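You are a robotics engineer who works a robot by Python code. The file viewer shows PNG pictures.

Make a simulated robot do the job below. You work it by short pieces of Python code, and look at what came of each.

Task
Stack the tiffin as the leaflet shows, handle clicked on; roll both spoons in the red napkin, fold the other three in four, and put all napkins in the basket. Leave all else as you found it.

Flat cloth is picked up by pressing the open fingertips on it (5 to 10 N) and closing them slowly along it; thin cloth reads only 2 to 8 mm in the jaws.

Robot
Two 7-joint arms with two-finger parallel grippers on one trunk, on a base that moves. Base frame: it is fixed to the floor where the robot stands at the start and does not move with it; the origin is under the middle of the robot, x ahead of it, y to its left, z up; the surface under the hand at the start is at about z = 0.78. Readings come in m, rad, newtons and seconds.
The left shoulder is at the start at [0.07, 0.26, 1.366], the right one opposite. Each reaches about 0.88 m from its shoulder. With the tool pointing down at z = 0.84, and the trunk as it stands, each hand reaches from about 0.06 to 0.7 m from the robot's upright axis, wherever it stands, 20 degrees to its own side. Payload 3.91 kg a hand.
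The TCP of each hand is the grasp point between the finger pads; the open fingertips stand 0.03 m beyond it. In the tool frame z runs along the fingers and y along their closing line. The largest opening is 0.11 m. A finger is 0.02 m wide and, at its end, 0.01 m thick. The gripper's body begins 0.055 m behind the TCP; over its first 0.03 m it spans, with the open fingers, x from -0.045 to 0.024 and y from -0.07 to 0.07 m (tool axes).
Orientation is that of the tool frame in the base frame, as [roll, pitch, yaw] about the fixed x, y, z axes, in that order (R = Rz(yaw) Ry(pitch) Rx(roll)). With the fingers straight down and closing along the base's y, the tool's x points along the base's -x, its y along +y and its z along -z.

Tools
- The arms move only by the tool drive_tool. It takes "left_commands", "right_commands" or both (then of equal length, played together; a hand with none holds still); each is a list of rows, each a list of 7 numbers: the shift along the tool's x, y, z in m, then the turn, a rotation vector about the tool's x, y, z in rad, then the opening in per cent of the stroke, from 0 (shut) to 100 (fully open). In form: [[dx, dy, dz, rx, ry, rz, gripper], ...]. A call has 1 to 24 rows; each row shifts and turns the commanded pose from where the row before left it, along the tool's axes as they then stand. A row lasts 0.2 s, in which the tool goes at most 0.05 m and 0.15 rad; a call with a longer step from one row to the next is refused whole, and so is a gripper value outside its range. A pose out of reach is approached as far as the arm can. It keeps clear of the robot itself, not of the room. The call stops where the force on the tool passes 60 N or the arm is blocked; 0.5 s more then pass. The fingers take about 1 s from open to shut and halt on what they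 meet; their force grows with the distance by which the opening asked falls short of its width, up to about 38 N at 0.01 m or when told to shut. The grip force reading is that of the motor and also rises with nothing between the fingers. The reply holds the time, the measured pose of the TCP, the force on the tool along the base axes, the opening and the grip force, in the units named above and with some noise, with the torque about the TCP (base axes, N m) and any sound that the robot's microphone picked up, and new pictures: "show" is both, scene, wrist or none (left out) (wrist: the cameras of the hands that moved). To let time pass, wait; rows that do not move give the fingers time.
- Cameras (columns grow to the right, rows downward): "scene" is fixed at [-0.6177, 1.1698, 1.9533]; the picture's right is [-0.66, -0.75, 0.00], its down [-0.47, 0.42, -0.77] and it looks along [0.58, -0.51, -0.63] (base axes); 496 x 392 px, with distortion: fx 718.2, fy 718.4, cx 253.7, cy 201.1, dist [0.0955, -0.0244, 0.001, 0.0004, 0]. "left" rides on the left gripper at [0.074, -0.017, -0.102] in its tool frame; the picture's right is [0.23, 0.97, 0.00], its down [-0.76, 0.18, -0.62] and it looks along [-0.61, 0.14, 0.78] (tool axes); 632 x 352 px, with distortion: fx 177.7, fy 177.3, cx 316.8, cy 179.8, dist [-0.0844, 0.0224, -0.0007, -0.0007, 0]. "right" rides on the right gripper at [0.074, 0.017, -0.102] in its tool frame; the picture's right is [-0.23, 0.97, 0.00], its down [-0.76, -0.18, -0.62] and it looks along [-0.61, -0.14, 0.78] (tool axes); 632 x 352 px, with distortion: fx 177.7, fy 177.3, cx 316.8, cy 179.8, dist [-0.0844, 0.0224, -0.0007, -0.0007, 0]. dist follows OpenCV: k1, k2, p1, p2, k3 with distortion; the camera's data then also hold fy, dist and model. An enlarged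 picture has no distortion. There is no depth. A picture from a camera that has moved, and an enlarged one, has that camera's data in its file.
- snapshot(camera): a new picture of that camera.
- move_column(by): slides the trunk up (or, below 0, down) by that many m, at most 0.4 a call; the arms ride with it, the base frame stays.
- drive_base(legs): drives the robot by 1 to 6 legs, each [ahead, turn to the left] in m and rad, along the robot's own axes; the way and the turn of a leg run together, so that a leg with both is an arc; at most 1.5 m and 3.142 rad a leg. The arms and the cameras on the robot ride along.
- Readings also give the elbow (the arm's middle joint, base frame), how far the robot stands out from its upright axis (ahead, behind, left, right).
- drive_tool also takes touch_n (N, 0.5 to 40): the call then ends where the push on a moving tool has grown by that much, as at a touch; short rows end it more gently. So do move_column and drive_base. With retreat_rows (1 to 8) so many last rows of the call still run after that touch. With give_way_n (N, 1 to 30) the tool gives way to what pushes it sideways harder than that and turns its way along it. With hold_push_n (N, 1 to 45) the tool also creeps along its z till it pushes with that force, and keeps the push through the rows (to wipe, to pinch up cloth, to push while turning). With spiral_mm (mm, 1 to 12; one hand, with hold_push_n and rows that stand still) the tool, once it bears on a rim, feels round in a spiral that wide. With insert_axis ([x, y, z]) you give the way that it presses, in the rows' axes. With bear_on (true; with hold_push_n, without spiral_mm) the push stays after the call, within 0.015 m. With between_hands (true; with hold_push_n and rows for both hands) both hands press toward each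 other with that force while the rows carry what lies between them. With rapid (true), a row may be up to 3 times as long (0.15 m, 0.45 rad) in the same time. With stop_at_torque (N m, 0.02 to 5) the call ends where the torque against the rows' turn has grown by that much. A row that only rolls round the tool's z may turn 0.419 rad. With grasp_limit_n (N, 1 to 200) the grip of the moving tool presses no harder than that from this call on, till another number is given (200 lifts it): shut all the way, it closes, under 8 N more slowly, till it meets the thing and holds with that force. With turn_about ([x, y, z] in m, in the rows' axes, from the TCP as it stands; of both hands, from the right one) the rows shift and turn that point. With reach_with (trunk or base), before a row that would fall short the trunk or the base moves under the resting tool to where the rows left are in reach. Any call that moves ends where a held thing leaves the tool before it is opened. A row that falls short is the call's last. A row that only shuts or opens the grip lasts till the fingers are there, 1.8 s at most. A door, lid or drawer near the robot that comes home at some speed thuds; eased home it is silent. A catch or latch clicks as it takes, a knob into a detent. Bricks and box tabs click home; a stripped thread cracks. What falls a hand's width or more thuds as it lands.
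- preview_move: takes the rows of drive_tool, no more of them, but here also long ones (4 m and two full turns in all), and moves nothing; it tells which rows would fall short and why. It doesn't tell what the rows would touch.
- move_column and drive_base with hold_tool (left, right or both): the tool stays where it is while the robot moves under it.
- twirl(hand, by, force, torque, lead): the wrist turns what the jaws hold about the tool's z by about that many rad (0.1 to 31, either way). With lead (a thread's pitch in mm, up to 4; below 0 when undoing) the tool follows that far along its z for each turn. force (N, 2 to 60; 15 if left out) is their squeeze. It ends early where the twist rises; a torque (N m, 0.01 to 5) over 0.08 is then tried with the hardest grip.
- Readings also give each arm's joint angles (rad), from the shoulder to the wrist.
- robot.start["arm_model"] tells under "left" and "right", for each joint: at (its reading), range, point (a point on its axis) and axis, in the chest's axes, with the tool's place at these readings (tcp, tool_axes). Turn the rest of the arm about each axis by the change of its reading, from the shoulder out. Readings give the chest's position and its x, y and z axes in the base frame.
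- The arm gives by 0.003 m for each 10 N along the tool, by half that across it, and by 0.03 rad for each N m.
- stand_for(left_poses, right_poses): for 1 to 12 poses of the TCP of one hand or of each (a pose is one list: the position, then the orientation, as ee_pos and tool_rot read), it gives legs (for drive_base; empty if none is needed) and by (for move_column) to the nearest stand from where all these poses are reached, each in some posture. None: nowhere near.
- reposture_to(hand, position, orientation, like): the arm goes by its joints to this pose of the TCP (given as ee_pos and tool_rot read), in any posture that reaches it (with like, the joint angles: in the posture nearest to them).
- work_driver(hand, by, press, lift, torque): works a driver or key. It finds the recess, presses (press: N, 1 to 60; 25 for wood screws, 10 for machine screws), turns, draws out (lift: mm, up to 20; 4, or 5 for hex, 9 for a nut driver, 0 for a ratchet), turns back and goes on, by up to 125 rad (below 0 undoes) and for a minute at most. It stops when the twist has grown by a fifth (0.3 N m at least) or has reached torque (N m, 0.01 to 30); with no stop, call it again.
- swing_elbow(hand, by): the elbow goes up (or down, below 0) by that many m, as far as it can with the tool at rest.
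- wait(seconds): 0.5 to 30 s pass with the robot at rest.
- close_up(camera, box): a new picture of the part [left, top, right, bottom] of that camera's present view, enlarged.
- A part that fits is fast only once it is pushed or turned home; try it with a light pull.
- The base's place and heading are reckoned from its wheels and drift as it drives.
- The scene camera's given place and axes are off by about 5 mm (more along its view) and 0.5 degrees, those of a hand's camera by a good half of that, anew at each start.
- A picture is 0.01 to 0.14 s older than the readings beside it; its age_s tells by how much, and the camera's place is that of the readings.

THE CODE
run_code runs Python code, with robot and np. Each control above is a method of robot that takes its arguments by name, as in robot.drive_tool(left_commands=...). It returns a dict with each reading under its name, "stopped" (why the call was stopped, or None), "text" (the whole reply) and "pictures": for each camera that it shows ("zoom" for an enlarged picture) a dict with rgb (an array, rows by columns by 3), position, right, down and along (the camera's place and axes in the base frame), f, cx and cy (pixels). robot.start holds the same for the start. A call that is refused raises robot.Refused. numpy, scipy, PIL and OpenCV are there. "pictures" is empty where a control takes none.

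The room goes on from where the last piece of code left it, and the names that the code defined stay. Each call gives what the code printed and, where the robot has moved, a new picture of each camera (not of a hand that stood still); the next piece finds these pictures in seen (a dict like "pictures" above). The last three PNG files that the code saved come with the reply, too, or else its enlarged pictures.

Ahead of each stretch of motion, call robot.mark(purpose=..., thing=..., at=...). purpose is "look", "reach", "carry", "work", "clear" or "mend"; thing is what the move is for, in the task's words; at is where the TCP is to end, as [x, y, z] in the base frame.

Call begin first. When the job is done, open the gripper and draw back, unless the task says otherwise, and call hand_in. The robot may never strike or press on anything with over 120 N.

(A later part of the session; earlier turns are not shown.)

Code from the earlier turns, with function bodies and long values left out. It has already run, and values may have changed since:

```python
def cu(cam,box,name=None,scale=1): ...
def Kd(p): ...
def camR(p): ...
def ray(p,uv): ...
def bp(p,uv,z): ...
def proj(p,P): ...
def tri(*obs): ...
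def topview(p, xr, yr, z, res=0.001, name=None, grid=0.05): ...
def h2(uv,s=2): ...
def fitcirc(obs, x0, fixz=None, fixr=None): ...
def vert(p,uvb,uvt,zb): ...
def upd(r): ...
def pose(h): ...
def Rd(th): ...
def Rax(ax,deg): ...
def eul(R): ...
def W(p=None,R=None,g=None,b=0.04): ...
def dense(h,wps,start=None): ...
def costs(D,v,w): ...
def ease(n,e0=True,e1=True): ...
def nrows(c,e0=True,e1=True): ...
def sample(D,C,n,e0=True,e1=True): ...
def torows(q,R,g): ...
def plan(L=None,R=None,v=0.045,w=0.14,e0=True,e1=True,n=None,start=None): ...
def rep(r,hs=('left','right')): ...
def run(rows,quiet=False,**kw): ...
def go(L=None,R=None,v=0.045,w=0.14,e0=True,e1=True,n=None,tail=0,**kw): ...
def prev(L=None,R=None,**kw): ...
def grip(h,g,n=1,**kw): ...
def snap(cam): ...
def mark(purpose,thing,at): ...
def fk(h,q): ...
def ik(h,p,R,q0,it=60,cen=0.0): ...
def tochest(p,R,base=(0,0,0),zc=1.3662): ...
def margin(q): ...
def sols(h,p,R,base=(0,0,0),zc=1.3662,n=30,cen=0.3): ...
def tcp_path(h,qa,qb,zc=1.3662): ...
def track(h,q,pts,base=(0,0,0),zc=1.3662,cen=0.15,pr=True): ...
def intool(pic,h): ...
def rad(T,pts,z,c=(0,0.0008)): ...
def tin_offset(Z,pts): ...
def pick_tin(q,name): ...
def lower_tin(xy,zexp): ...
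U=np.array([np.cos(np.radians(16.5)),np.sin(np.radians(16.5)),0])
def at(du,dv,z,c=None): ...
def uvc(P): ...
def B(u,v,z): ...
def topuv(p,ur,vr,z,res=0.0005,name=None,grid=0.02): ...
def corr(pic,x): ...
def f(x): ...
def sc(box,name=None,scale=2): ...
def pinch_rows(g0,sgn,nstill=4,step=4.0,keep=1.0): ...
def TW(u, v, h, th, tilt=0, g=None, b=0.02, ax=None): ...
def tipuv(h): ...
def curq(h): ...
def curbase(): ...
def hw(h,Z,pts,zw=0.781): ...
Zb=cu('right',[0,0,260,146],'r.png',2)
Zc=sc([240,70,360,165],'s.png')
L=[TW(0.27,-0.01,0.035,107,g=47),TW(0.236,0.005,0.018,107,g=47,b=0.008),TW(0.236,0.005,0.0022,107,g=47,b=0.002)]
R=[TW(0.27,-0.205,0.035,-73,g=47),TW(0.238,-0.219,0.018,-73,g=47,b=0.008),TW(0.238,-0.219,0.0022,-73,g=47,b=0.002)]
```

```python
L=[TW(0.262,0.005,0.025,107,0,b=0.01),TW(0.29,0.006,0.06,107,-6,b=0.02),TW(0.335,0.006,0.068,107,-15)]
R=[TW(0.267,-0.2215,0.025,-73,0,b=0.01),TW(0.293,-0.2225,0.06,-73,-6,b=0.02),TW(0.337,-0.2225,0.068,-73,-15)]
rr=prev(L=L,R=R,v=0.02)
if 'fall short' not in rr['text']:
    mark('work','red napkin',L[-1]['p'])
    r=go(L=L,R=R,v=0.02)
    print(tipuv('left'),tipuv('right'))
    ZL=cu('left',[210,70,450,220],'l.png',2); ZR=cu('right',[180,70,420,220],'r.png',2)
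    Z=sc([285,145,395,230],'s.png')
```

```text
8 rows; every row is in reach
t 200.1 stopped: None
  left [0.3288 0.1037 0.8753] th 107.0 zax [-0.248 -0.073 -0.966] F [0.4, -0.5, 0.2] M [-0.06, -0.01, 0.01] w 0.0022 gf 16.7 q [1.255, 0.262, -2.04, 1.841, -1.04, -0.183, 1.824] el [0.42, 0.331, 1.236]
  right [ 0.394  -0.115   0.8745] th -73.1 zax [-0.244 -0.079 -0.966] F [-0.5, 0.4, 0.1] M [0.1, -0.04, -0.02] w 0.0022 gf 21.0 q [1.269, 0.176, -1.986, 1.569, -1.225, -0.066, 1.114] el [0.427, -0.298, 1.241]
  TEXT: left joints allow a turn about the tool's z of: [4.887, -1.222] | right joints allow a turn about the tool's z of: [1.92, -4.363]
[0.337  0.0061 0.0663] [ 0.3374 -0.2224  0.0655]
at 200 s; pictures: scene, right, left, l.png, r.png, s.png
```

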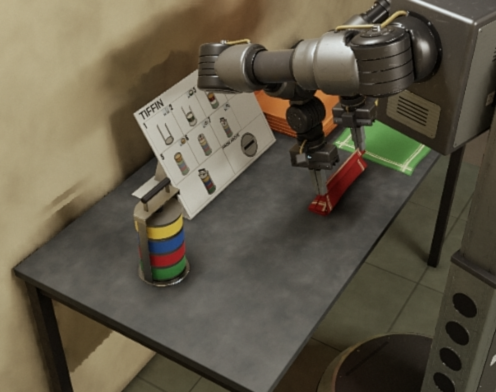

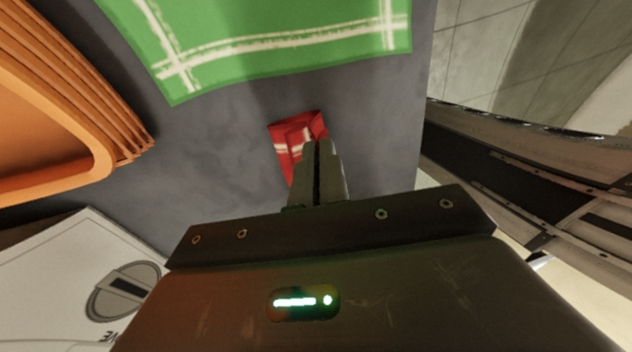

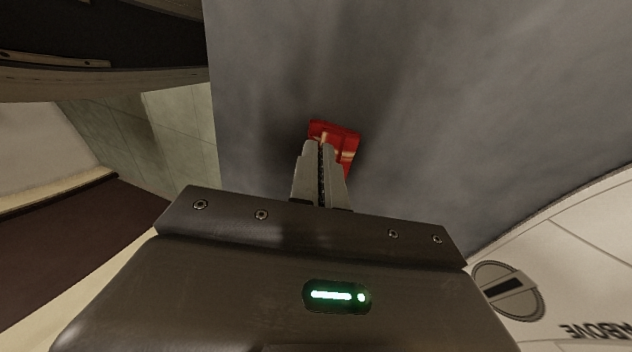

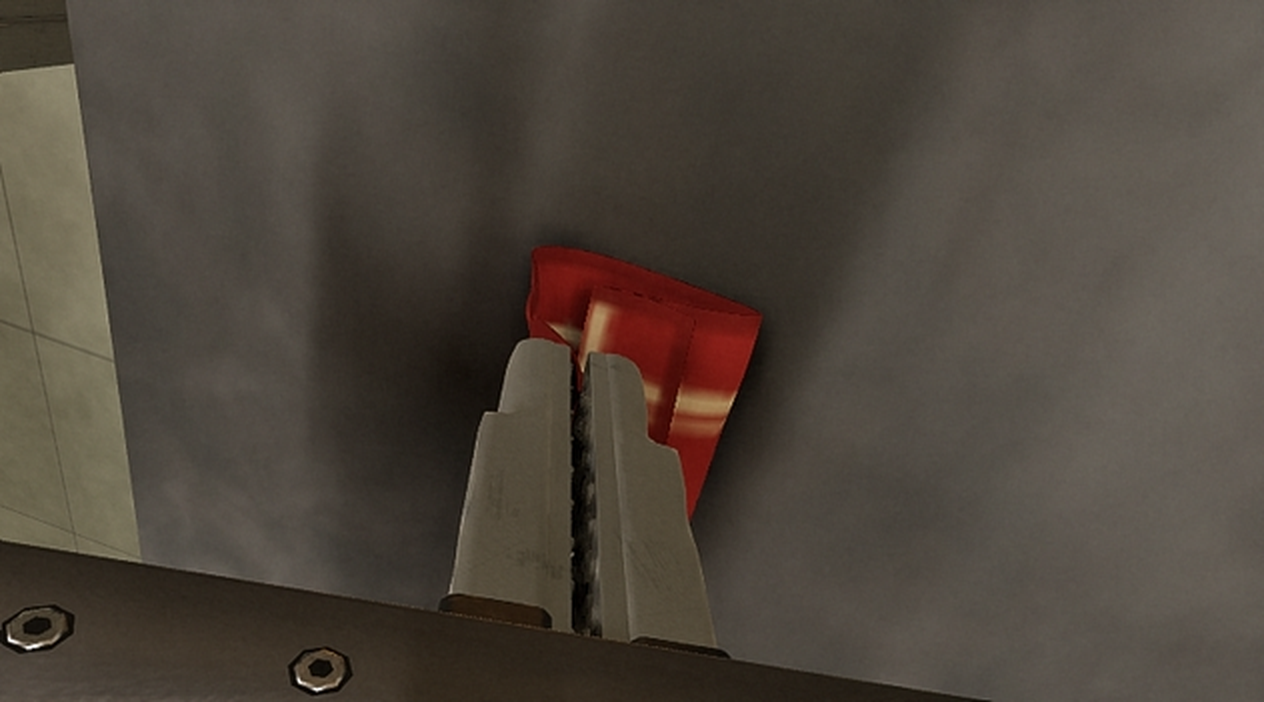

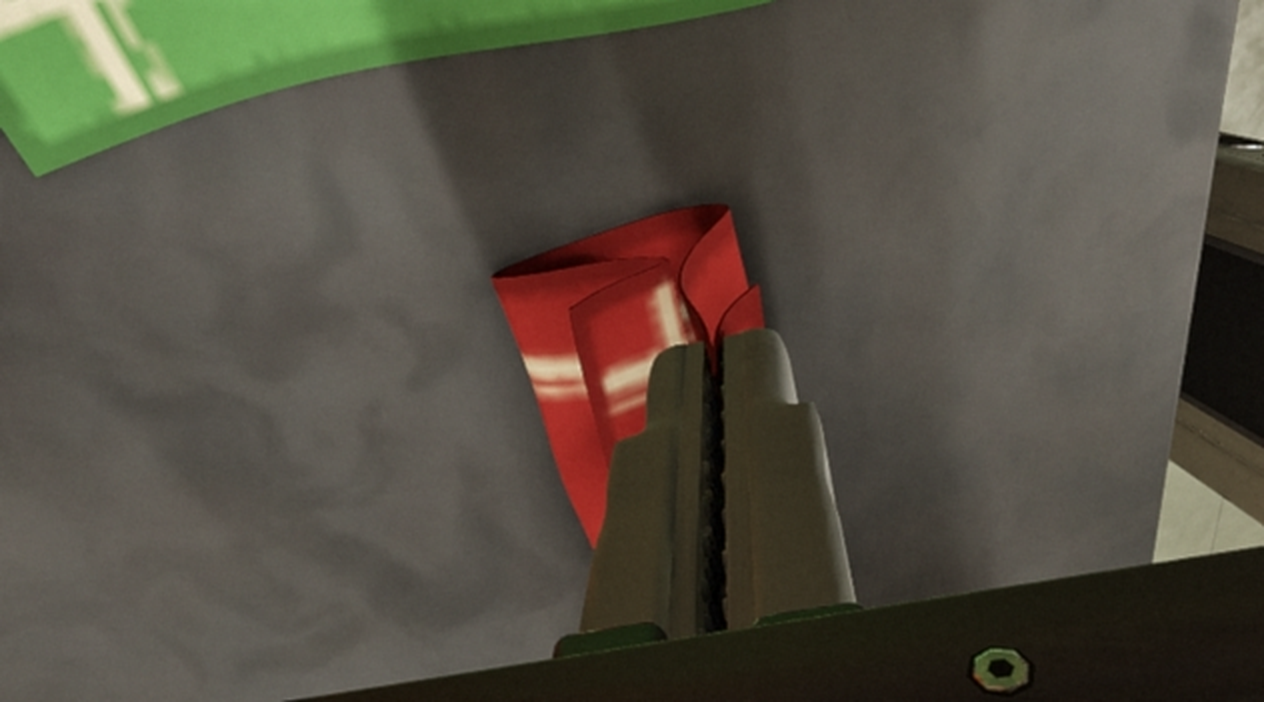

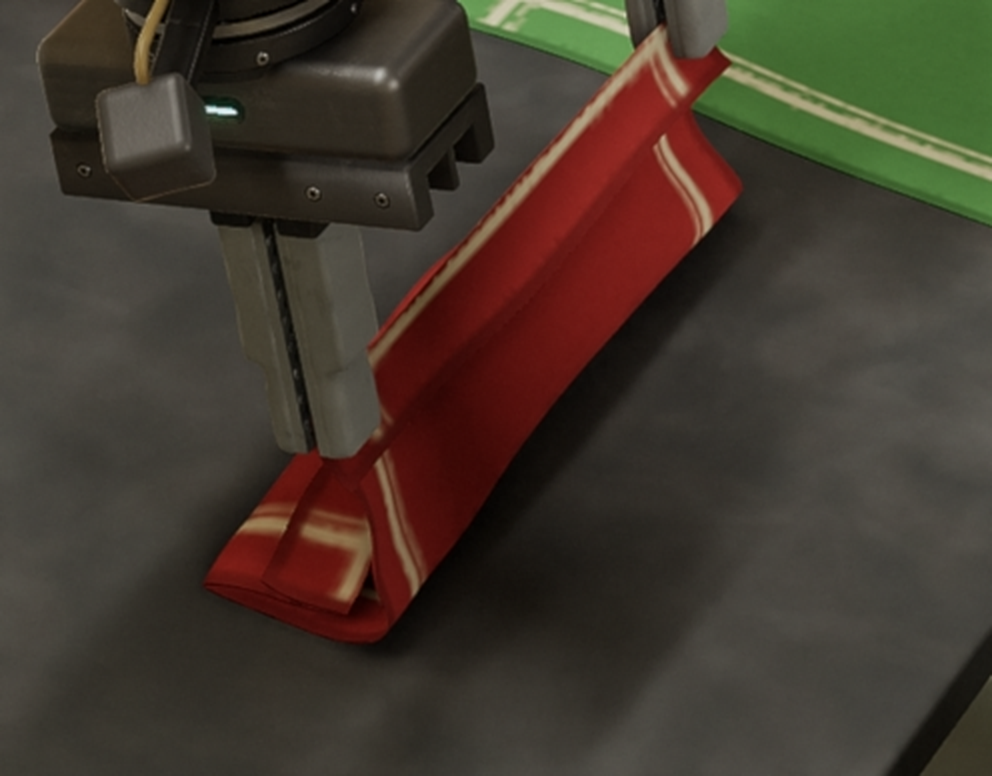

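```python
def meas(ZL,ZR,ptsL,ptsR,z=0.784):
    print('L',hw('left',ZL,ptsL,z).round(4).tolist()); print('R',hw('right',ZR,ptsR,z).round(4).tolist())
meas(ZL,ZR,[(535,250),(760,317),(592,290)],[(727,207),(494,277),(667,260)])
print(uvc(bp(Z,h2([(385,635),(205,585),(742,188),(520,445),(640,310)]),0.785)).round(4))
```

```text
L [[0.3108, 0.0082, 0.784], [0.3702, 0.0106, 0.784], [0.3277, 0.0031, 0.784]]
R [[0.3178, -0.2364, 0.784], [0.3766, -0.2373, 0.784], [0.3354, -0.2285, 0.784]]
[[ 0.3139  0.0103  0.785 ]
 [ 0.3673  0.0178  0.785 ]
 [ 0.3192 -0.2388  0.785 ]
 [ 0.3202 -0.0877  0.785 ]
 [ 0.3188 -0.1657  0.785 ]]
at 200 s; pictures: none, as the robot has not moved
```

```python
L=[TW(0.355,0.006,0.066,107,-20,b=0.01),TW(0.372,0.006,0.056,107,-25)]
R=[TW(0.358,-0.2225,0.066,-73,-20,b=0.01),TW(0.375,-0.2225,0.056,-73,-25)]
rr=prev(L=L,R=R,v=0.012)
if 'fall short' not in rr['text']:
    mark('work','red napkin',L[-1]['p'])
    r=go(L=L,R=R,v=0.012)
    print(tipuv('left'),tipuv('right'))
    ZL=cu('left',[210,70,450,220],'l.png',2); ZR=cu('right',[180,70,420,220],'r.png',2)
    Z=sc([285,145,395,230],'s.png')
```

```text
6 rows; every row is in reach
t 201.6 stopped: None
  left [0.3665 0.1149 0.8629] th 107.0 zax [-0.405 -0.122 -0.906] F [-0.1, -0.6, 0.2] M [-0.08, -0.09, 0.04] w 0.0022 gf 16.6 q [1.257, 0.272, -2.053, 1.578, -0.998, 0.131, 1.588] el [0.419, 0.335, 1.237]
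  right [ 0.4349 -0.1035  0.8632] th -73.2 zax [-0.409 -0.117 -0.905] F [-0.5, 0.8, 0.2] M [0.06, -0.03, -0.02] w 0.0022 gf 21.1 q [1.283, -0.007, -2.114, 1.114, -1.241, 0.307, 0.859] el [0.428, -0.231, 1.243]
  TEXT: left joints allow a turn about the tool's z of: [4.712, -1.571] | right joints allow a turn about the tool's z of: [2.269, -4.189]
[0.3714 0.006  0.0557] [ 0.3748 -0.2226  0.0561]
at 202 s; pictures: scene, right, left, l.png, r.png, s.png
```

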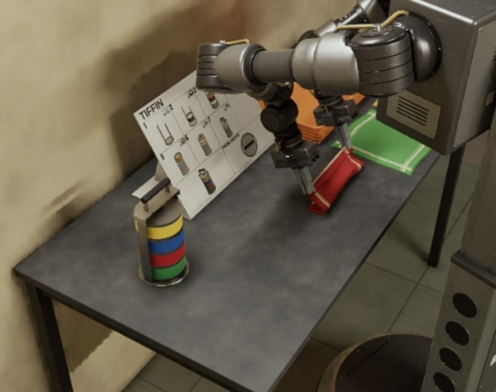

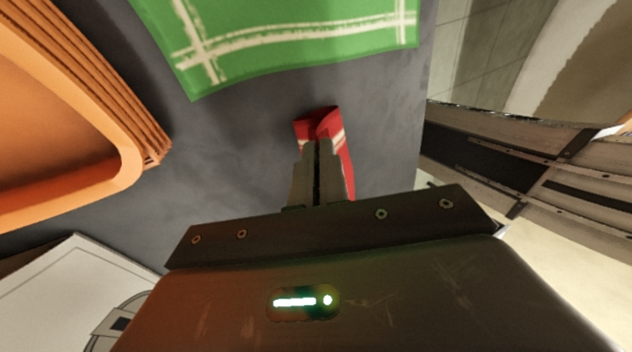

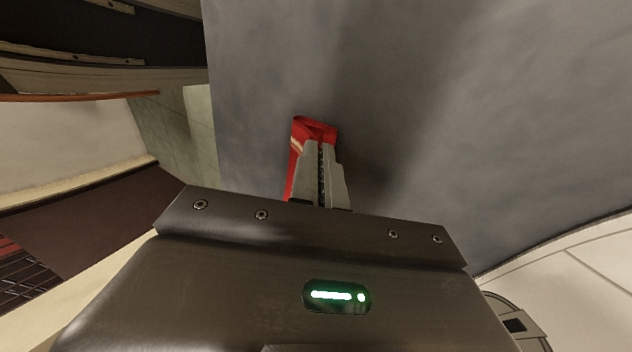

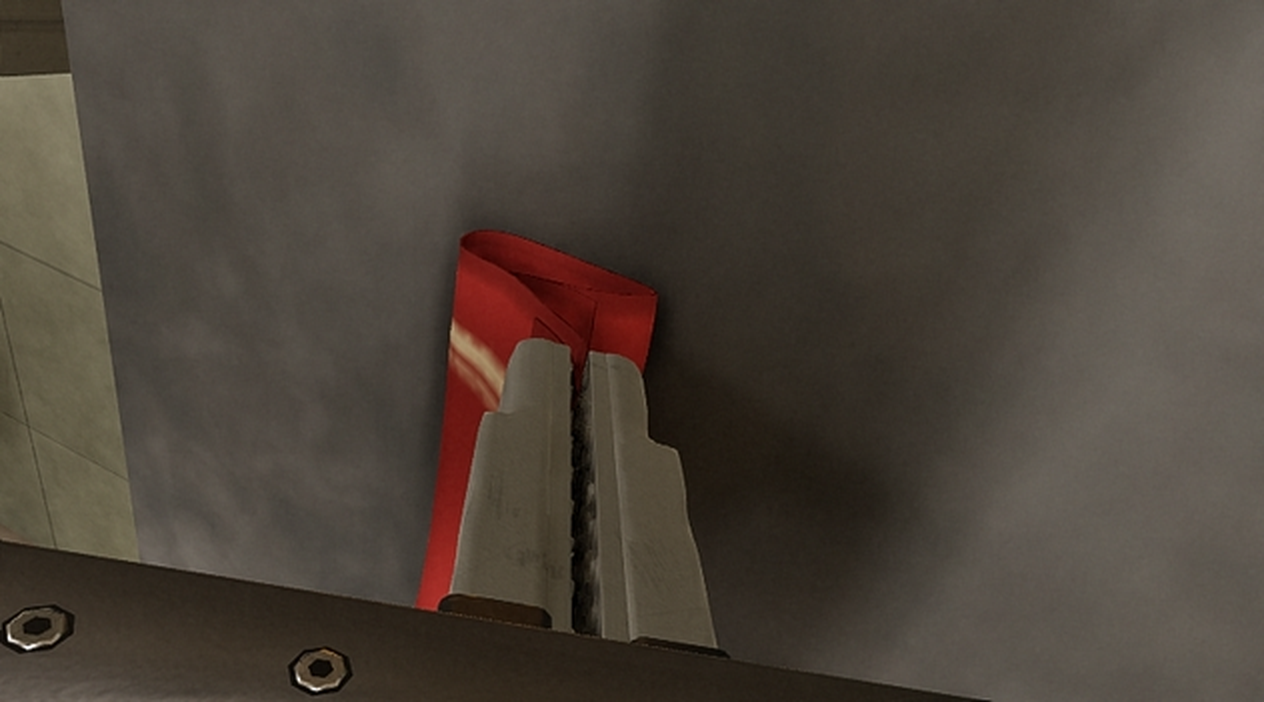

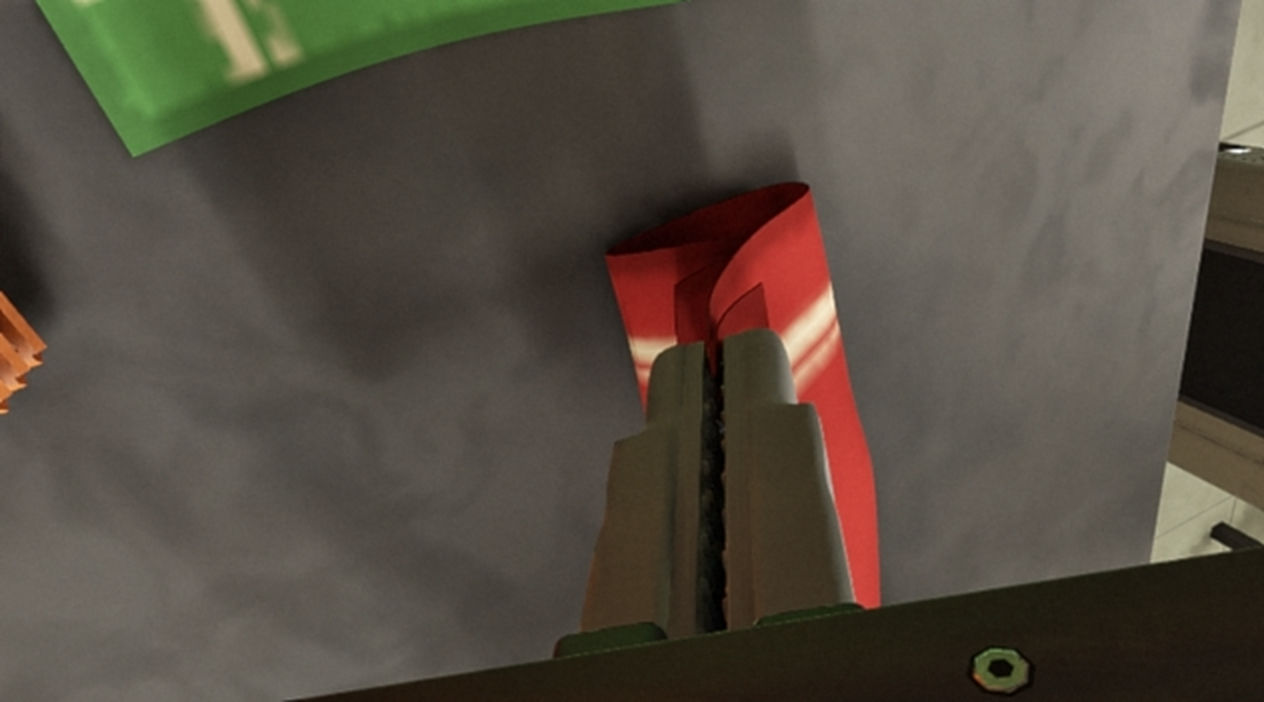

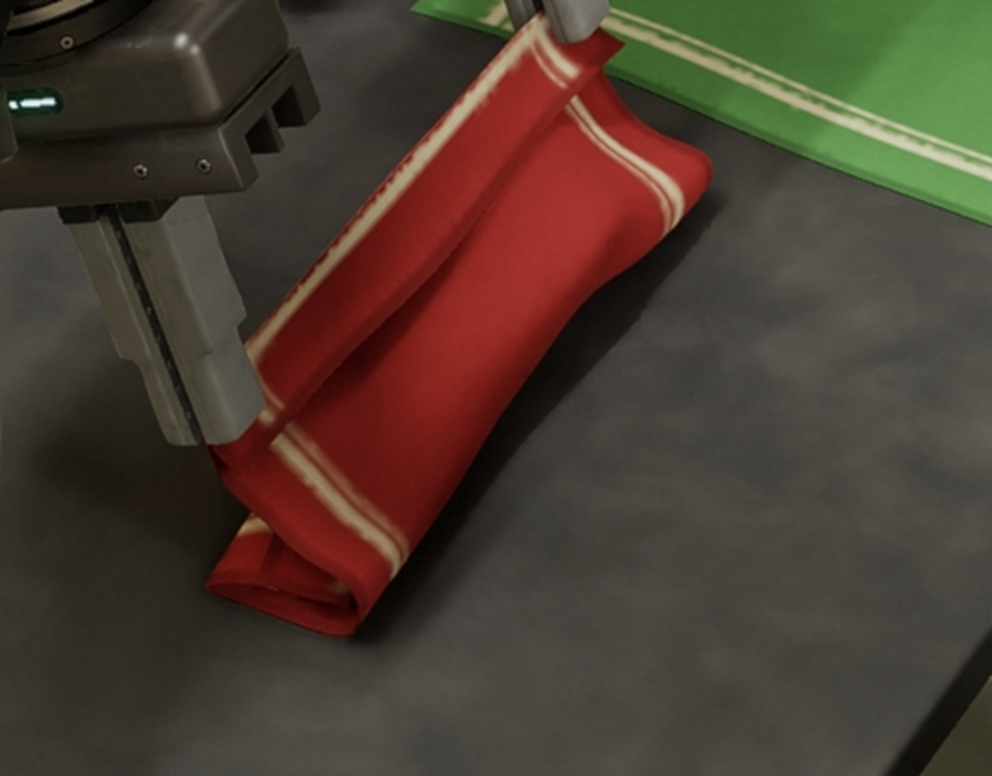

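```python
meas(ZL,ZR,[(462,240),(657,296)],[(808,187),(607,256),(878,480)])
L=[TW(0.387,0.006,0.046,107,-28,b=0.01),TW(0.395,0.006,0.028,107,-30)]
R=[TW(0.391,-0.2225,0.046,-73,-26,b=0.01),TW(0.399,-0.2225,0.028,-73,-26)]
rr=prev(L=L,R=R,v=0.012)
if 'fall short' not in rr['text']:
    mark('work','red napkin',L[-1]['p'])
    r=go(L=L,R=R,v=0.012,touch_n=6)
    print(tipuv('left'),tipuv('right'))
    ZL=cu('left',[210,70,450,220],'l.png',2); ZR=cu('right',[180,70,420,220],'r.png',2)
    Z=sc([285,145,395,230],'s.png')
```

```text
L [[0.3164, 0.005, 0.784], [0.37, 0.0111, 0.784]]
R [[0.3246, -0.2351, 0.784], [0.378, -0.2371, 0.784], [0.3146, -0.139, 0.784]]
5 rows; every row is in reach
t 204.0 stopped: None
  left [0.3914 0.1227 0.834 ] th 107.2 zax [-0.475 -0.142 -0.869] F [0.3, -1.1, 0.3] M [-0.07, -0.07, 0.05] w 0.0022 gf 17.7 q [1.213, 0.216, -2.089, 1.314, -0.995, 0.316, 1.421] el [0.416, 0.315, 1.22]
  right [ 0.4586 -0.0965  0.8345] th -73.3 zax [-0.42  -0.126 -0.899] F [-0.5, 1.2, 0.3] M [0.08, -0.02, -0.03] w 0.0022 gf 20.9 q [1.215, -0.154, -2.253, 0.759, -1.229, 0.475, 0.695] el [0.41, -0.1779, 1.218]
  TEXT: left joints allow a turn about the tool's z of: [4.712, -1.745] | right joints allow a turn about the tool's z of: [2.443, -4.014]
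[0.3953 0.0064 0.0279] [ 0.3992 -0.2228  0.0275]
at 204 s; pictures: scene, right, left, l.png, r.png, s.png
```

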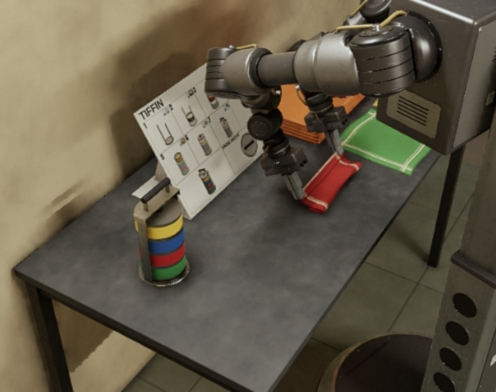

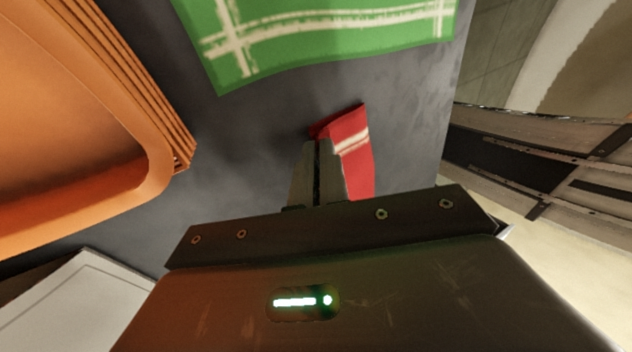

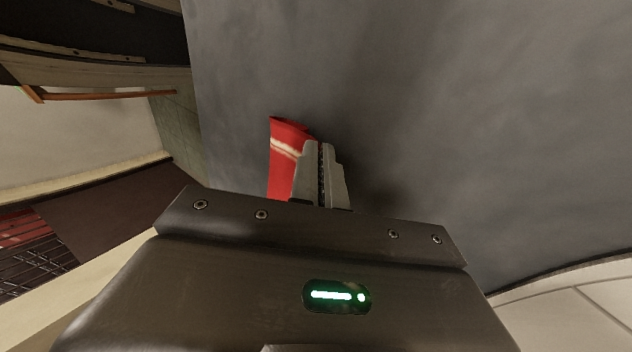

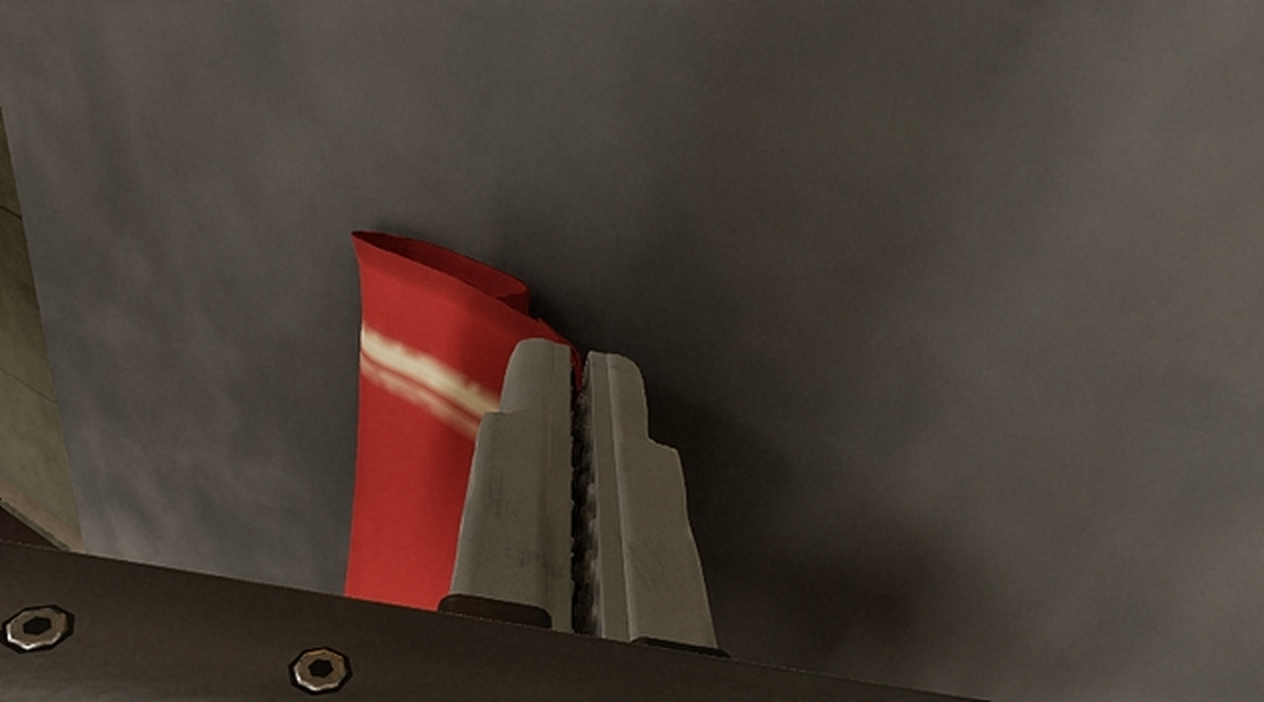

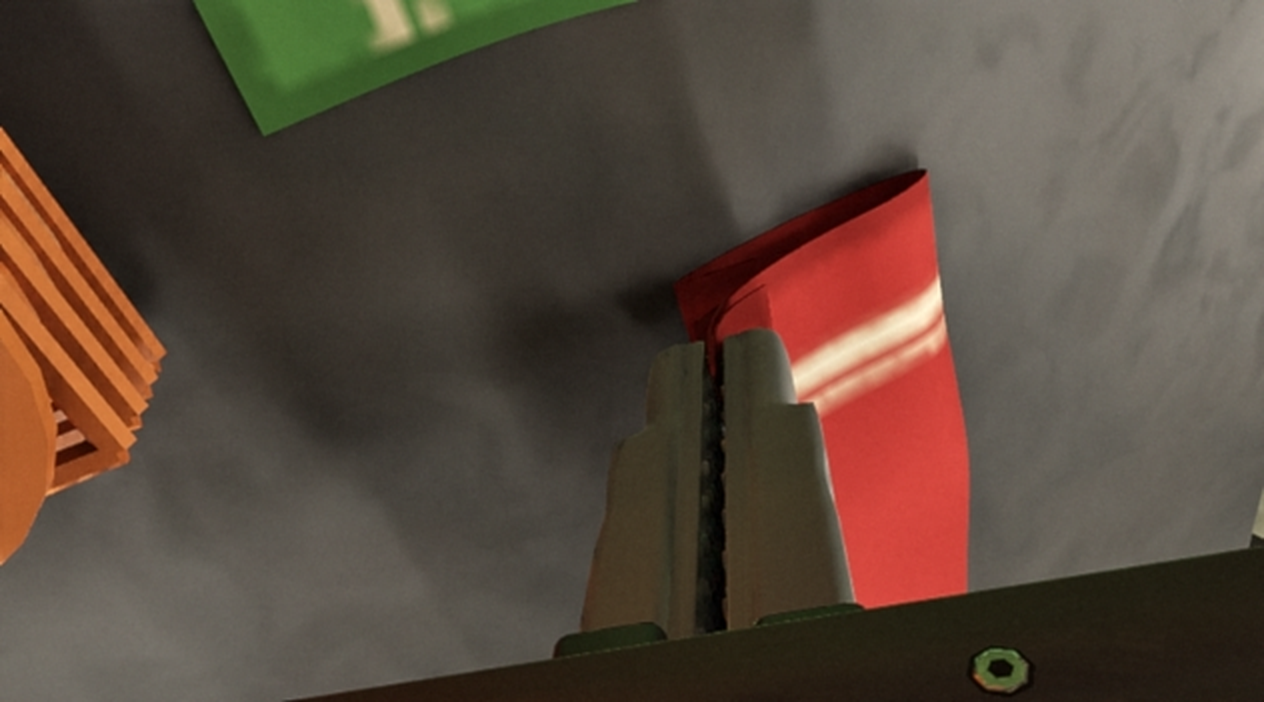

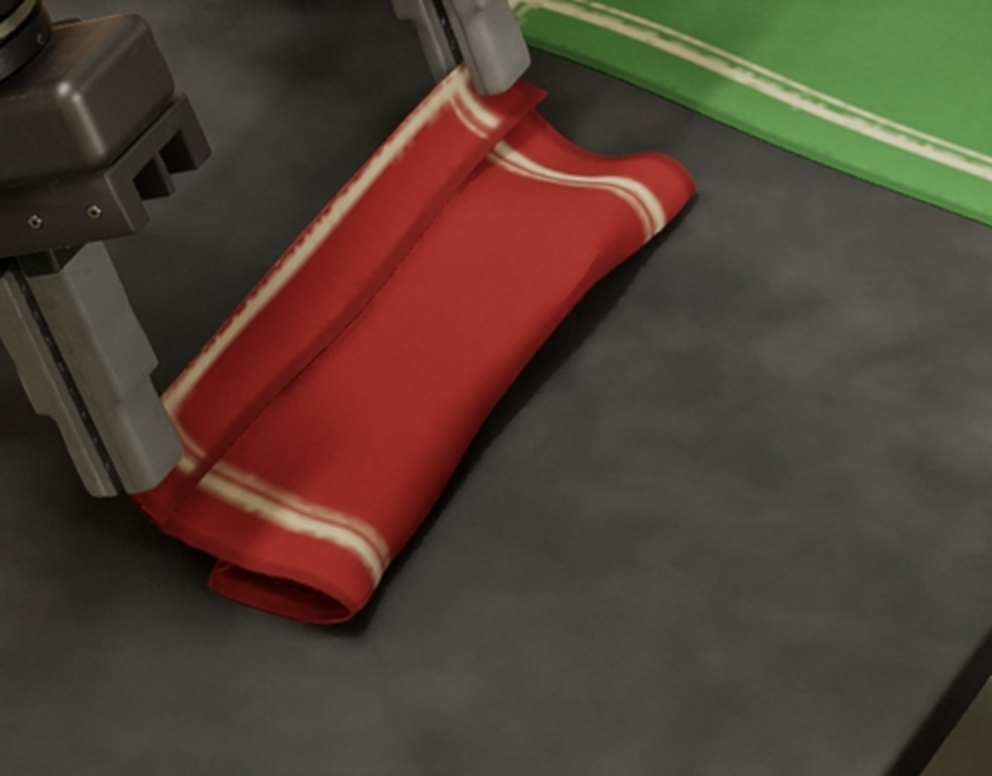

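```python
L=[TW(0.403,0.006,0.018,107,-28)]
R=[TW(0.407,-0.2225,0.018,-73,-20)]
mark('work','red napkin',L[-1]['p'])
r=go(L=L,R=R,v=0.008,w=0.06)
ZL=cu('left',[210,70,450,220],'l.png',2); ZR=cu('right',[180,70,420,220],'r.png',2)
Z=sc([285,145,395,230],'s.png')
```

```text
t 204.8 stopped: None
  left [0.3977 0.1242 0.8242] th 106.9 zax [-0.454 -0.134 -0.881] F [0.0, -0.5, 0.4] M [-0.05, -0.06, 0.03] w 0.0022 gf 16.9 q [1.203, 0.202, -2.101, 1.276, -0.983, 0.304, 1.4] el [0.415, 0.31, 1.216]
  right [ 0.4632 -0.0947  0.8263] th -72.9 zax [-0.328 -0.098 -0.94 ] F [-0.3, 0.5, -0.1] M [0.06, 0.02, -0.02] w 0.0022 gf 21.1 q [1.222, -0.075, -2.171, 0.913, -1.157, 0.293, 0.77] el [0.417, -0.206, 1.221]
  TEXT: left joints allow a turn about the tool's z of: [4.712, -1.745] | right joints allow a turn about the tool's z of: [2.443, -4.014]
at 205 s; pictures: scene, right, left, l.png, r.png, s.png
```

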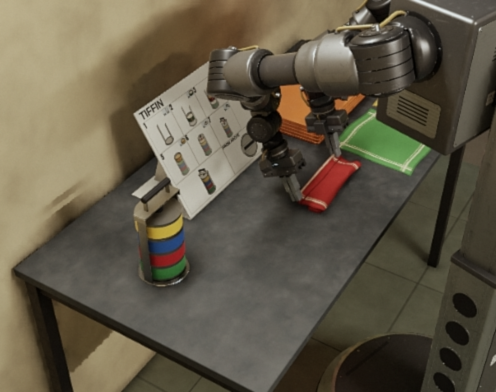

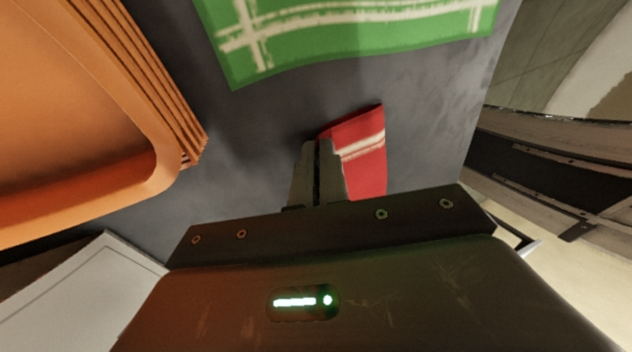

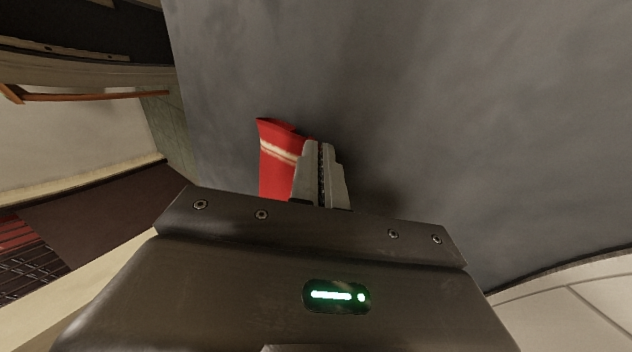

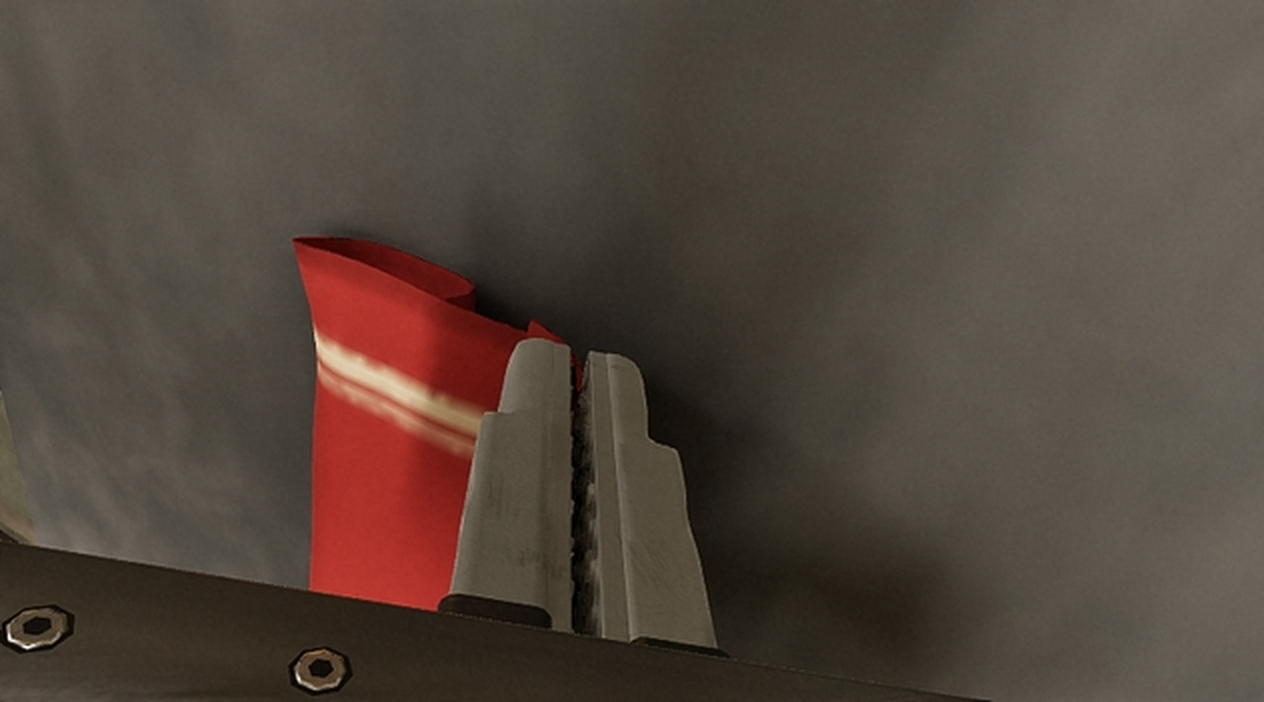

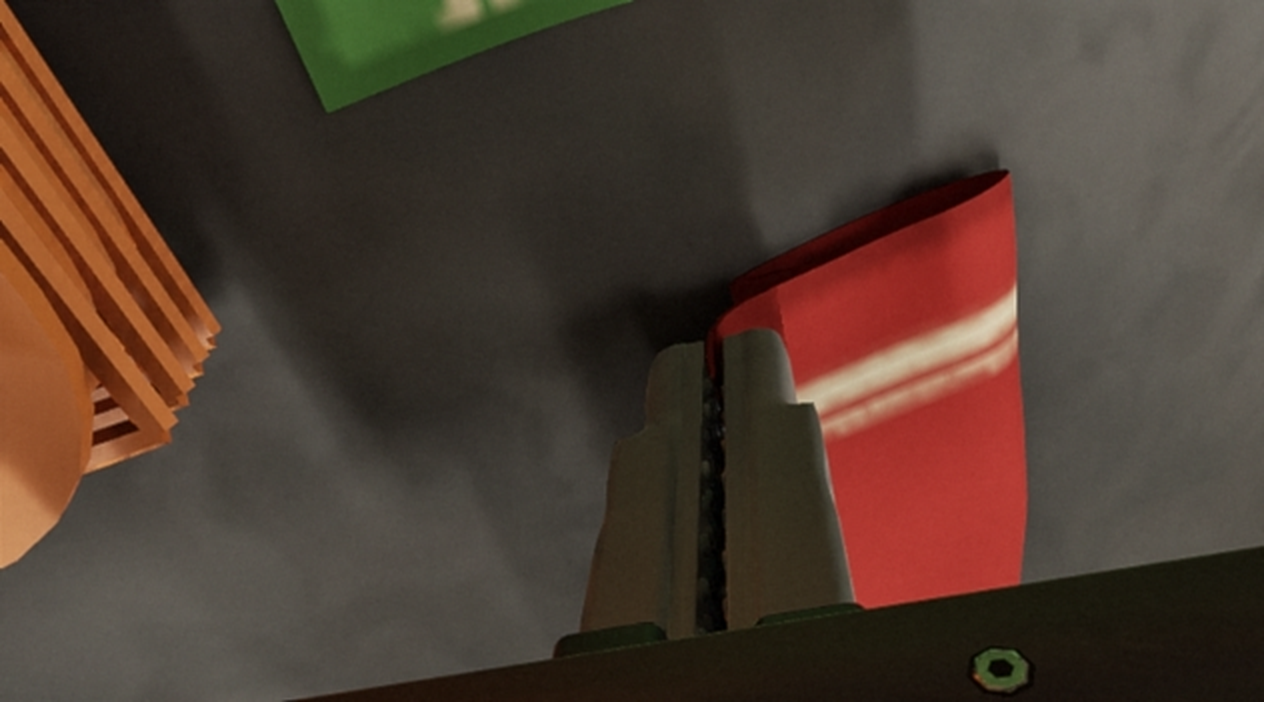

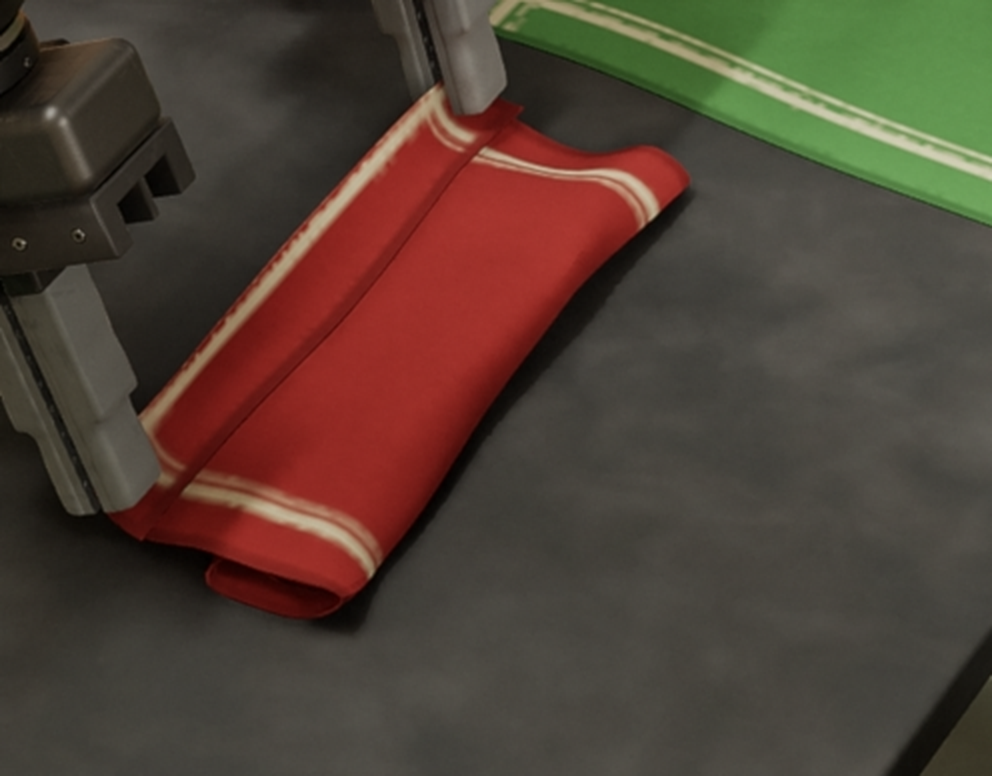

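```python
mark('clear','red napkin',TW(0.41,0.006,0.045,107,-15)['p'])
run({'left':[[0,0.003,-0.001,0,0,0,7],[0,0.003,-0.002,0,0,0,13],[0,0.002,-0.002,0,0,0,18],[0,0,0,0,0,0,18]],
     'right':[[0,-0.003,-0.001,0,0,0,7],[0,-0.003,-0.002,0,0,0,13],[0,-0.002,-0.002,0,0,0,18],[0,0,0,0,0,0,18]]},quiet=True)
L=[TW(0.418,0.004,0.045,107,-20,g=18,b=0.012),TW(0.385,-0.025,0.06,107,-8,g=45),TW(0.348,-0.048,0.042,107,0,g=58)]
R=[TW(0.418,-0.22,0.045,-73,-14,g=18,b=0.012),TW(0.385,-0.19,0.06,-73,-6,g=45),TW(0.351,-0.168,0.042,-73,0,g=58)]
rr=prev(L=L,R=R,v=0.03)
if 'fall short' not in rr['text']:
    mark('reach','red napkin',L[-1]['p'])
    r=go(L=L,R=R,v=0.03)
    print(tipuv('left'),tipuv('right'))
    ZL=cu('left',[210,70,450,220],'l.png',2); ZR=cu('right',[180,60,420,210],'r.png',2)
    Z=sc([285,145,395,230],'s.png')
```

```text
7 rows; every row is in reach
t 208.1 stopped: None
  left [0.3468 0.052  0.8528] th 106.8 zax [-0.003 -0.003 -1.   ] F [0.0, 0.3, 0.4] M [-0.04, 0.0, 0.0] w 0.0619 gf 0.2 q [1.227, 0.047, -2.1, 1.756, -1.087, -0.433, 1.986] el [0.422, 0.251, 1.223]
  right [ 0.384  -0.0615  0.8524] th -72.9 zax [-0.003  0.008 -1.   ] F [0.2, -0.1, 0.0] M [0.01, 0.02, -0.01] w 0.0641 gf 0.1 q [1.225, 0.099, -2.044, 1.667, -1.086, -0.387, 1.253] el [0.422, -0.27, 1.225]
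  TEXT: left joints allow a turn about the tool's z of: [5.061, -1.047] | right joints allow a turn about the tool's z of: [1.92, -4.363]
[ 0.3472 -0.0487  0.0428] [ 0.3507 -0.1678  0.0424]
at 208 s; pictures: scene, right, left, l.png, r.png, s.png
```

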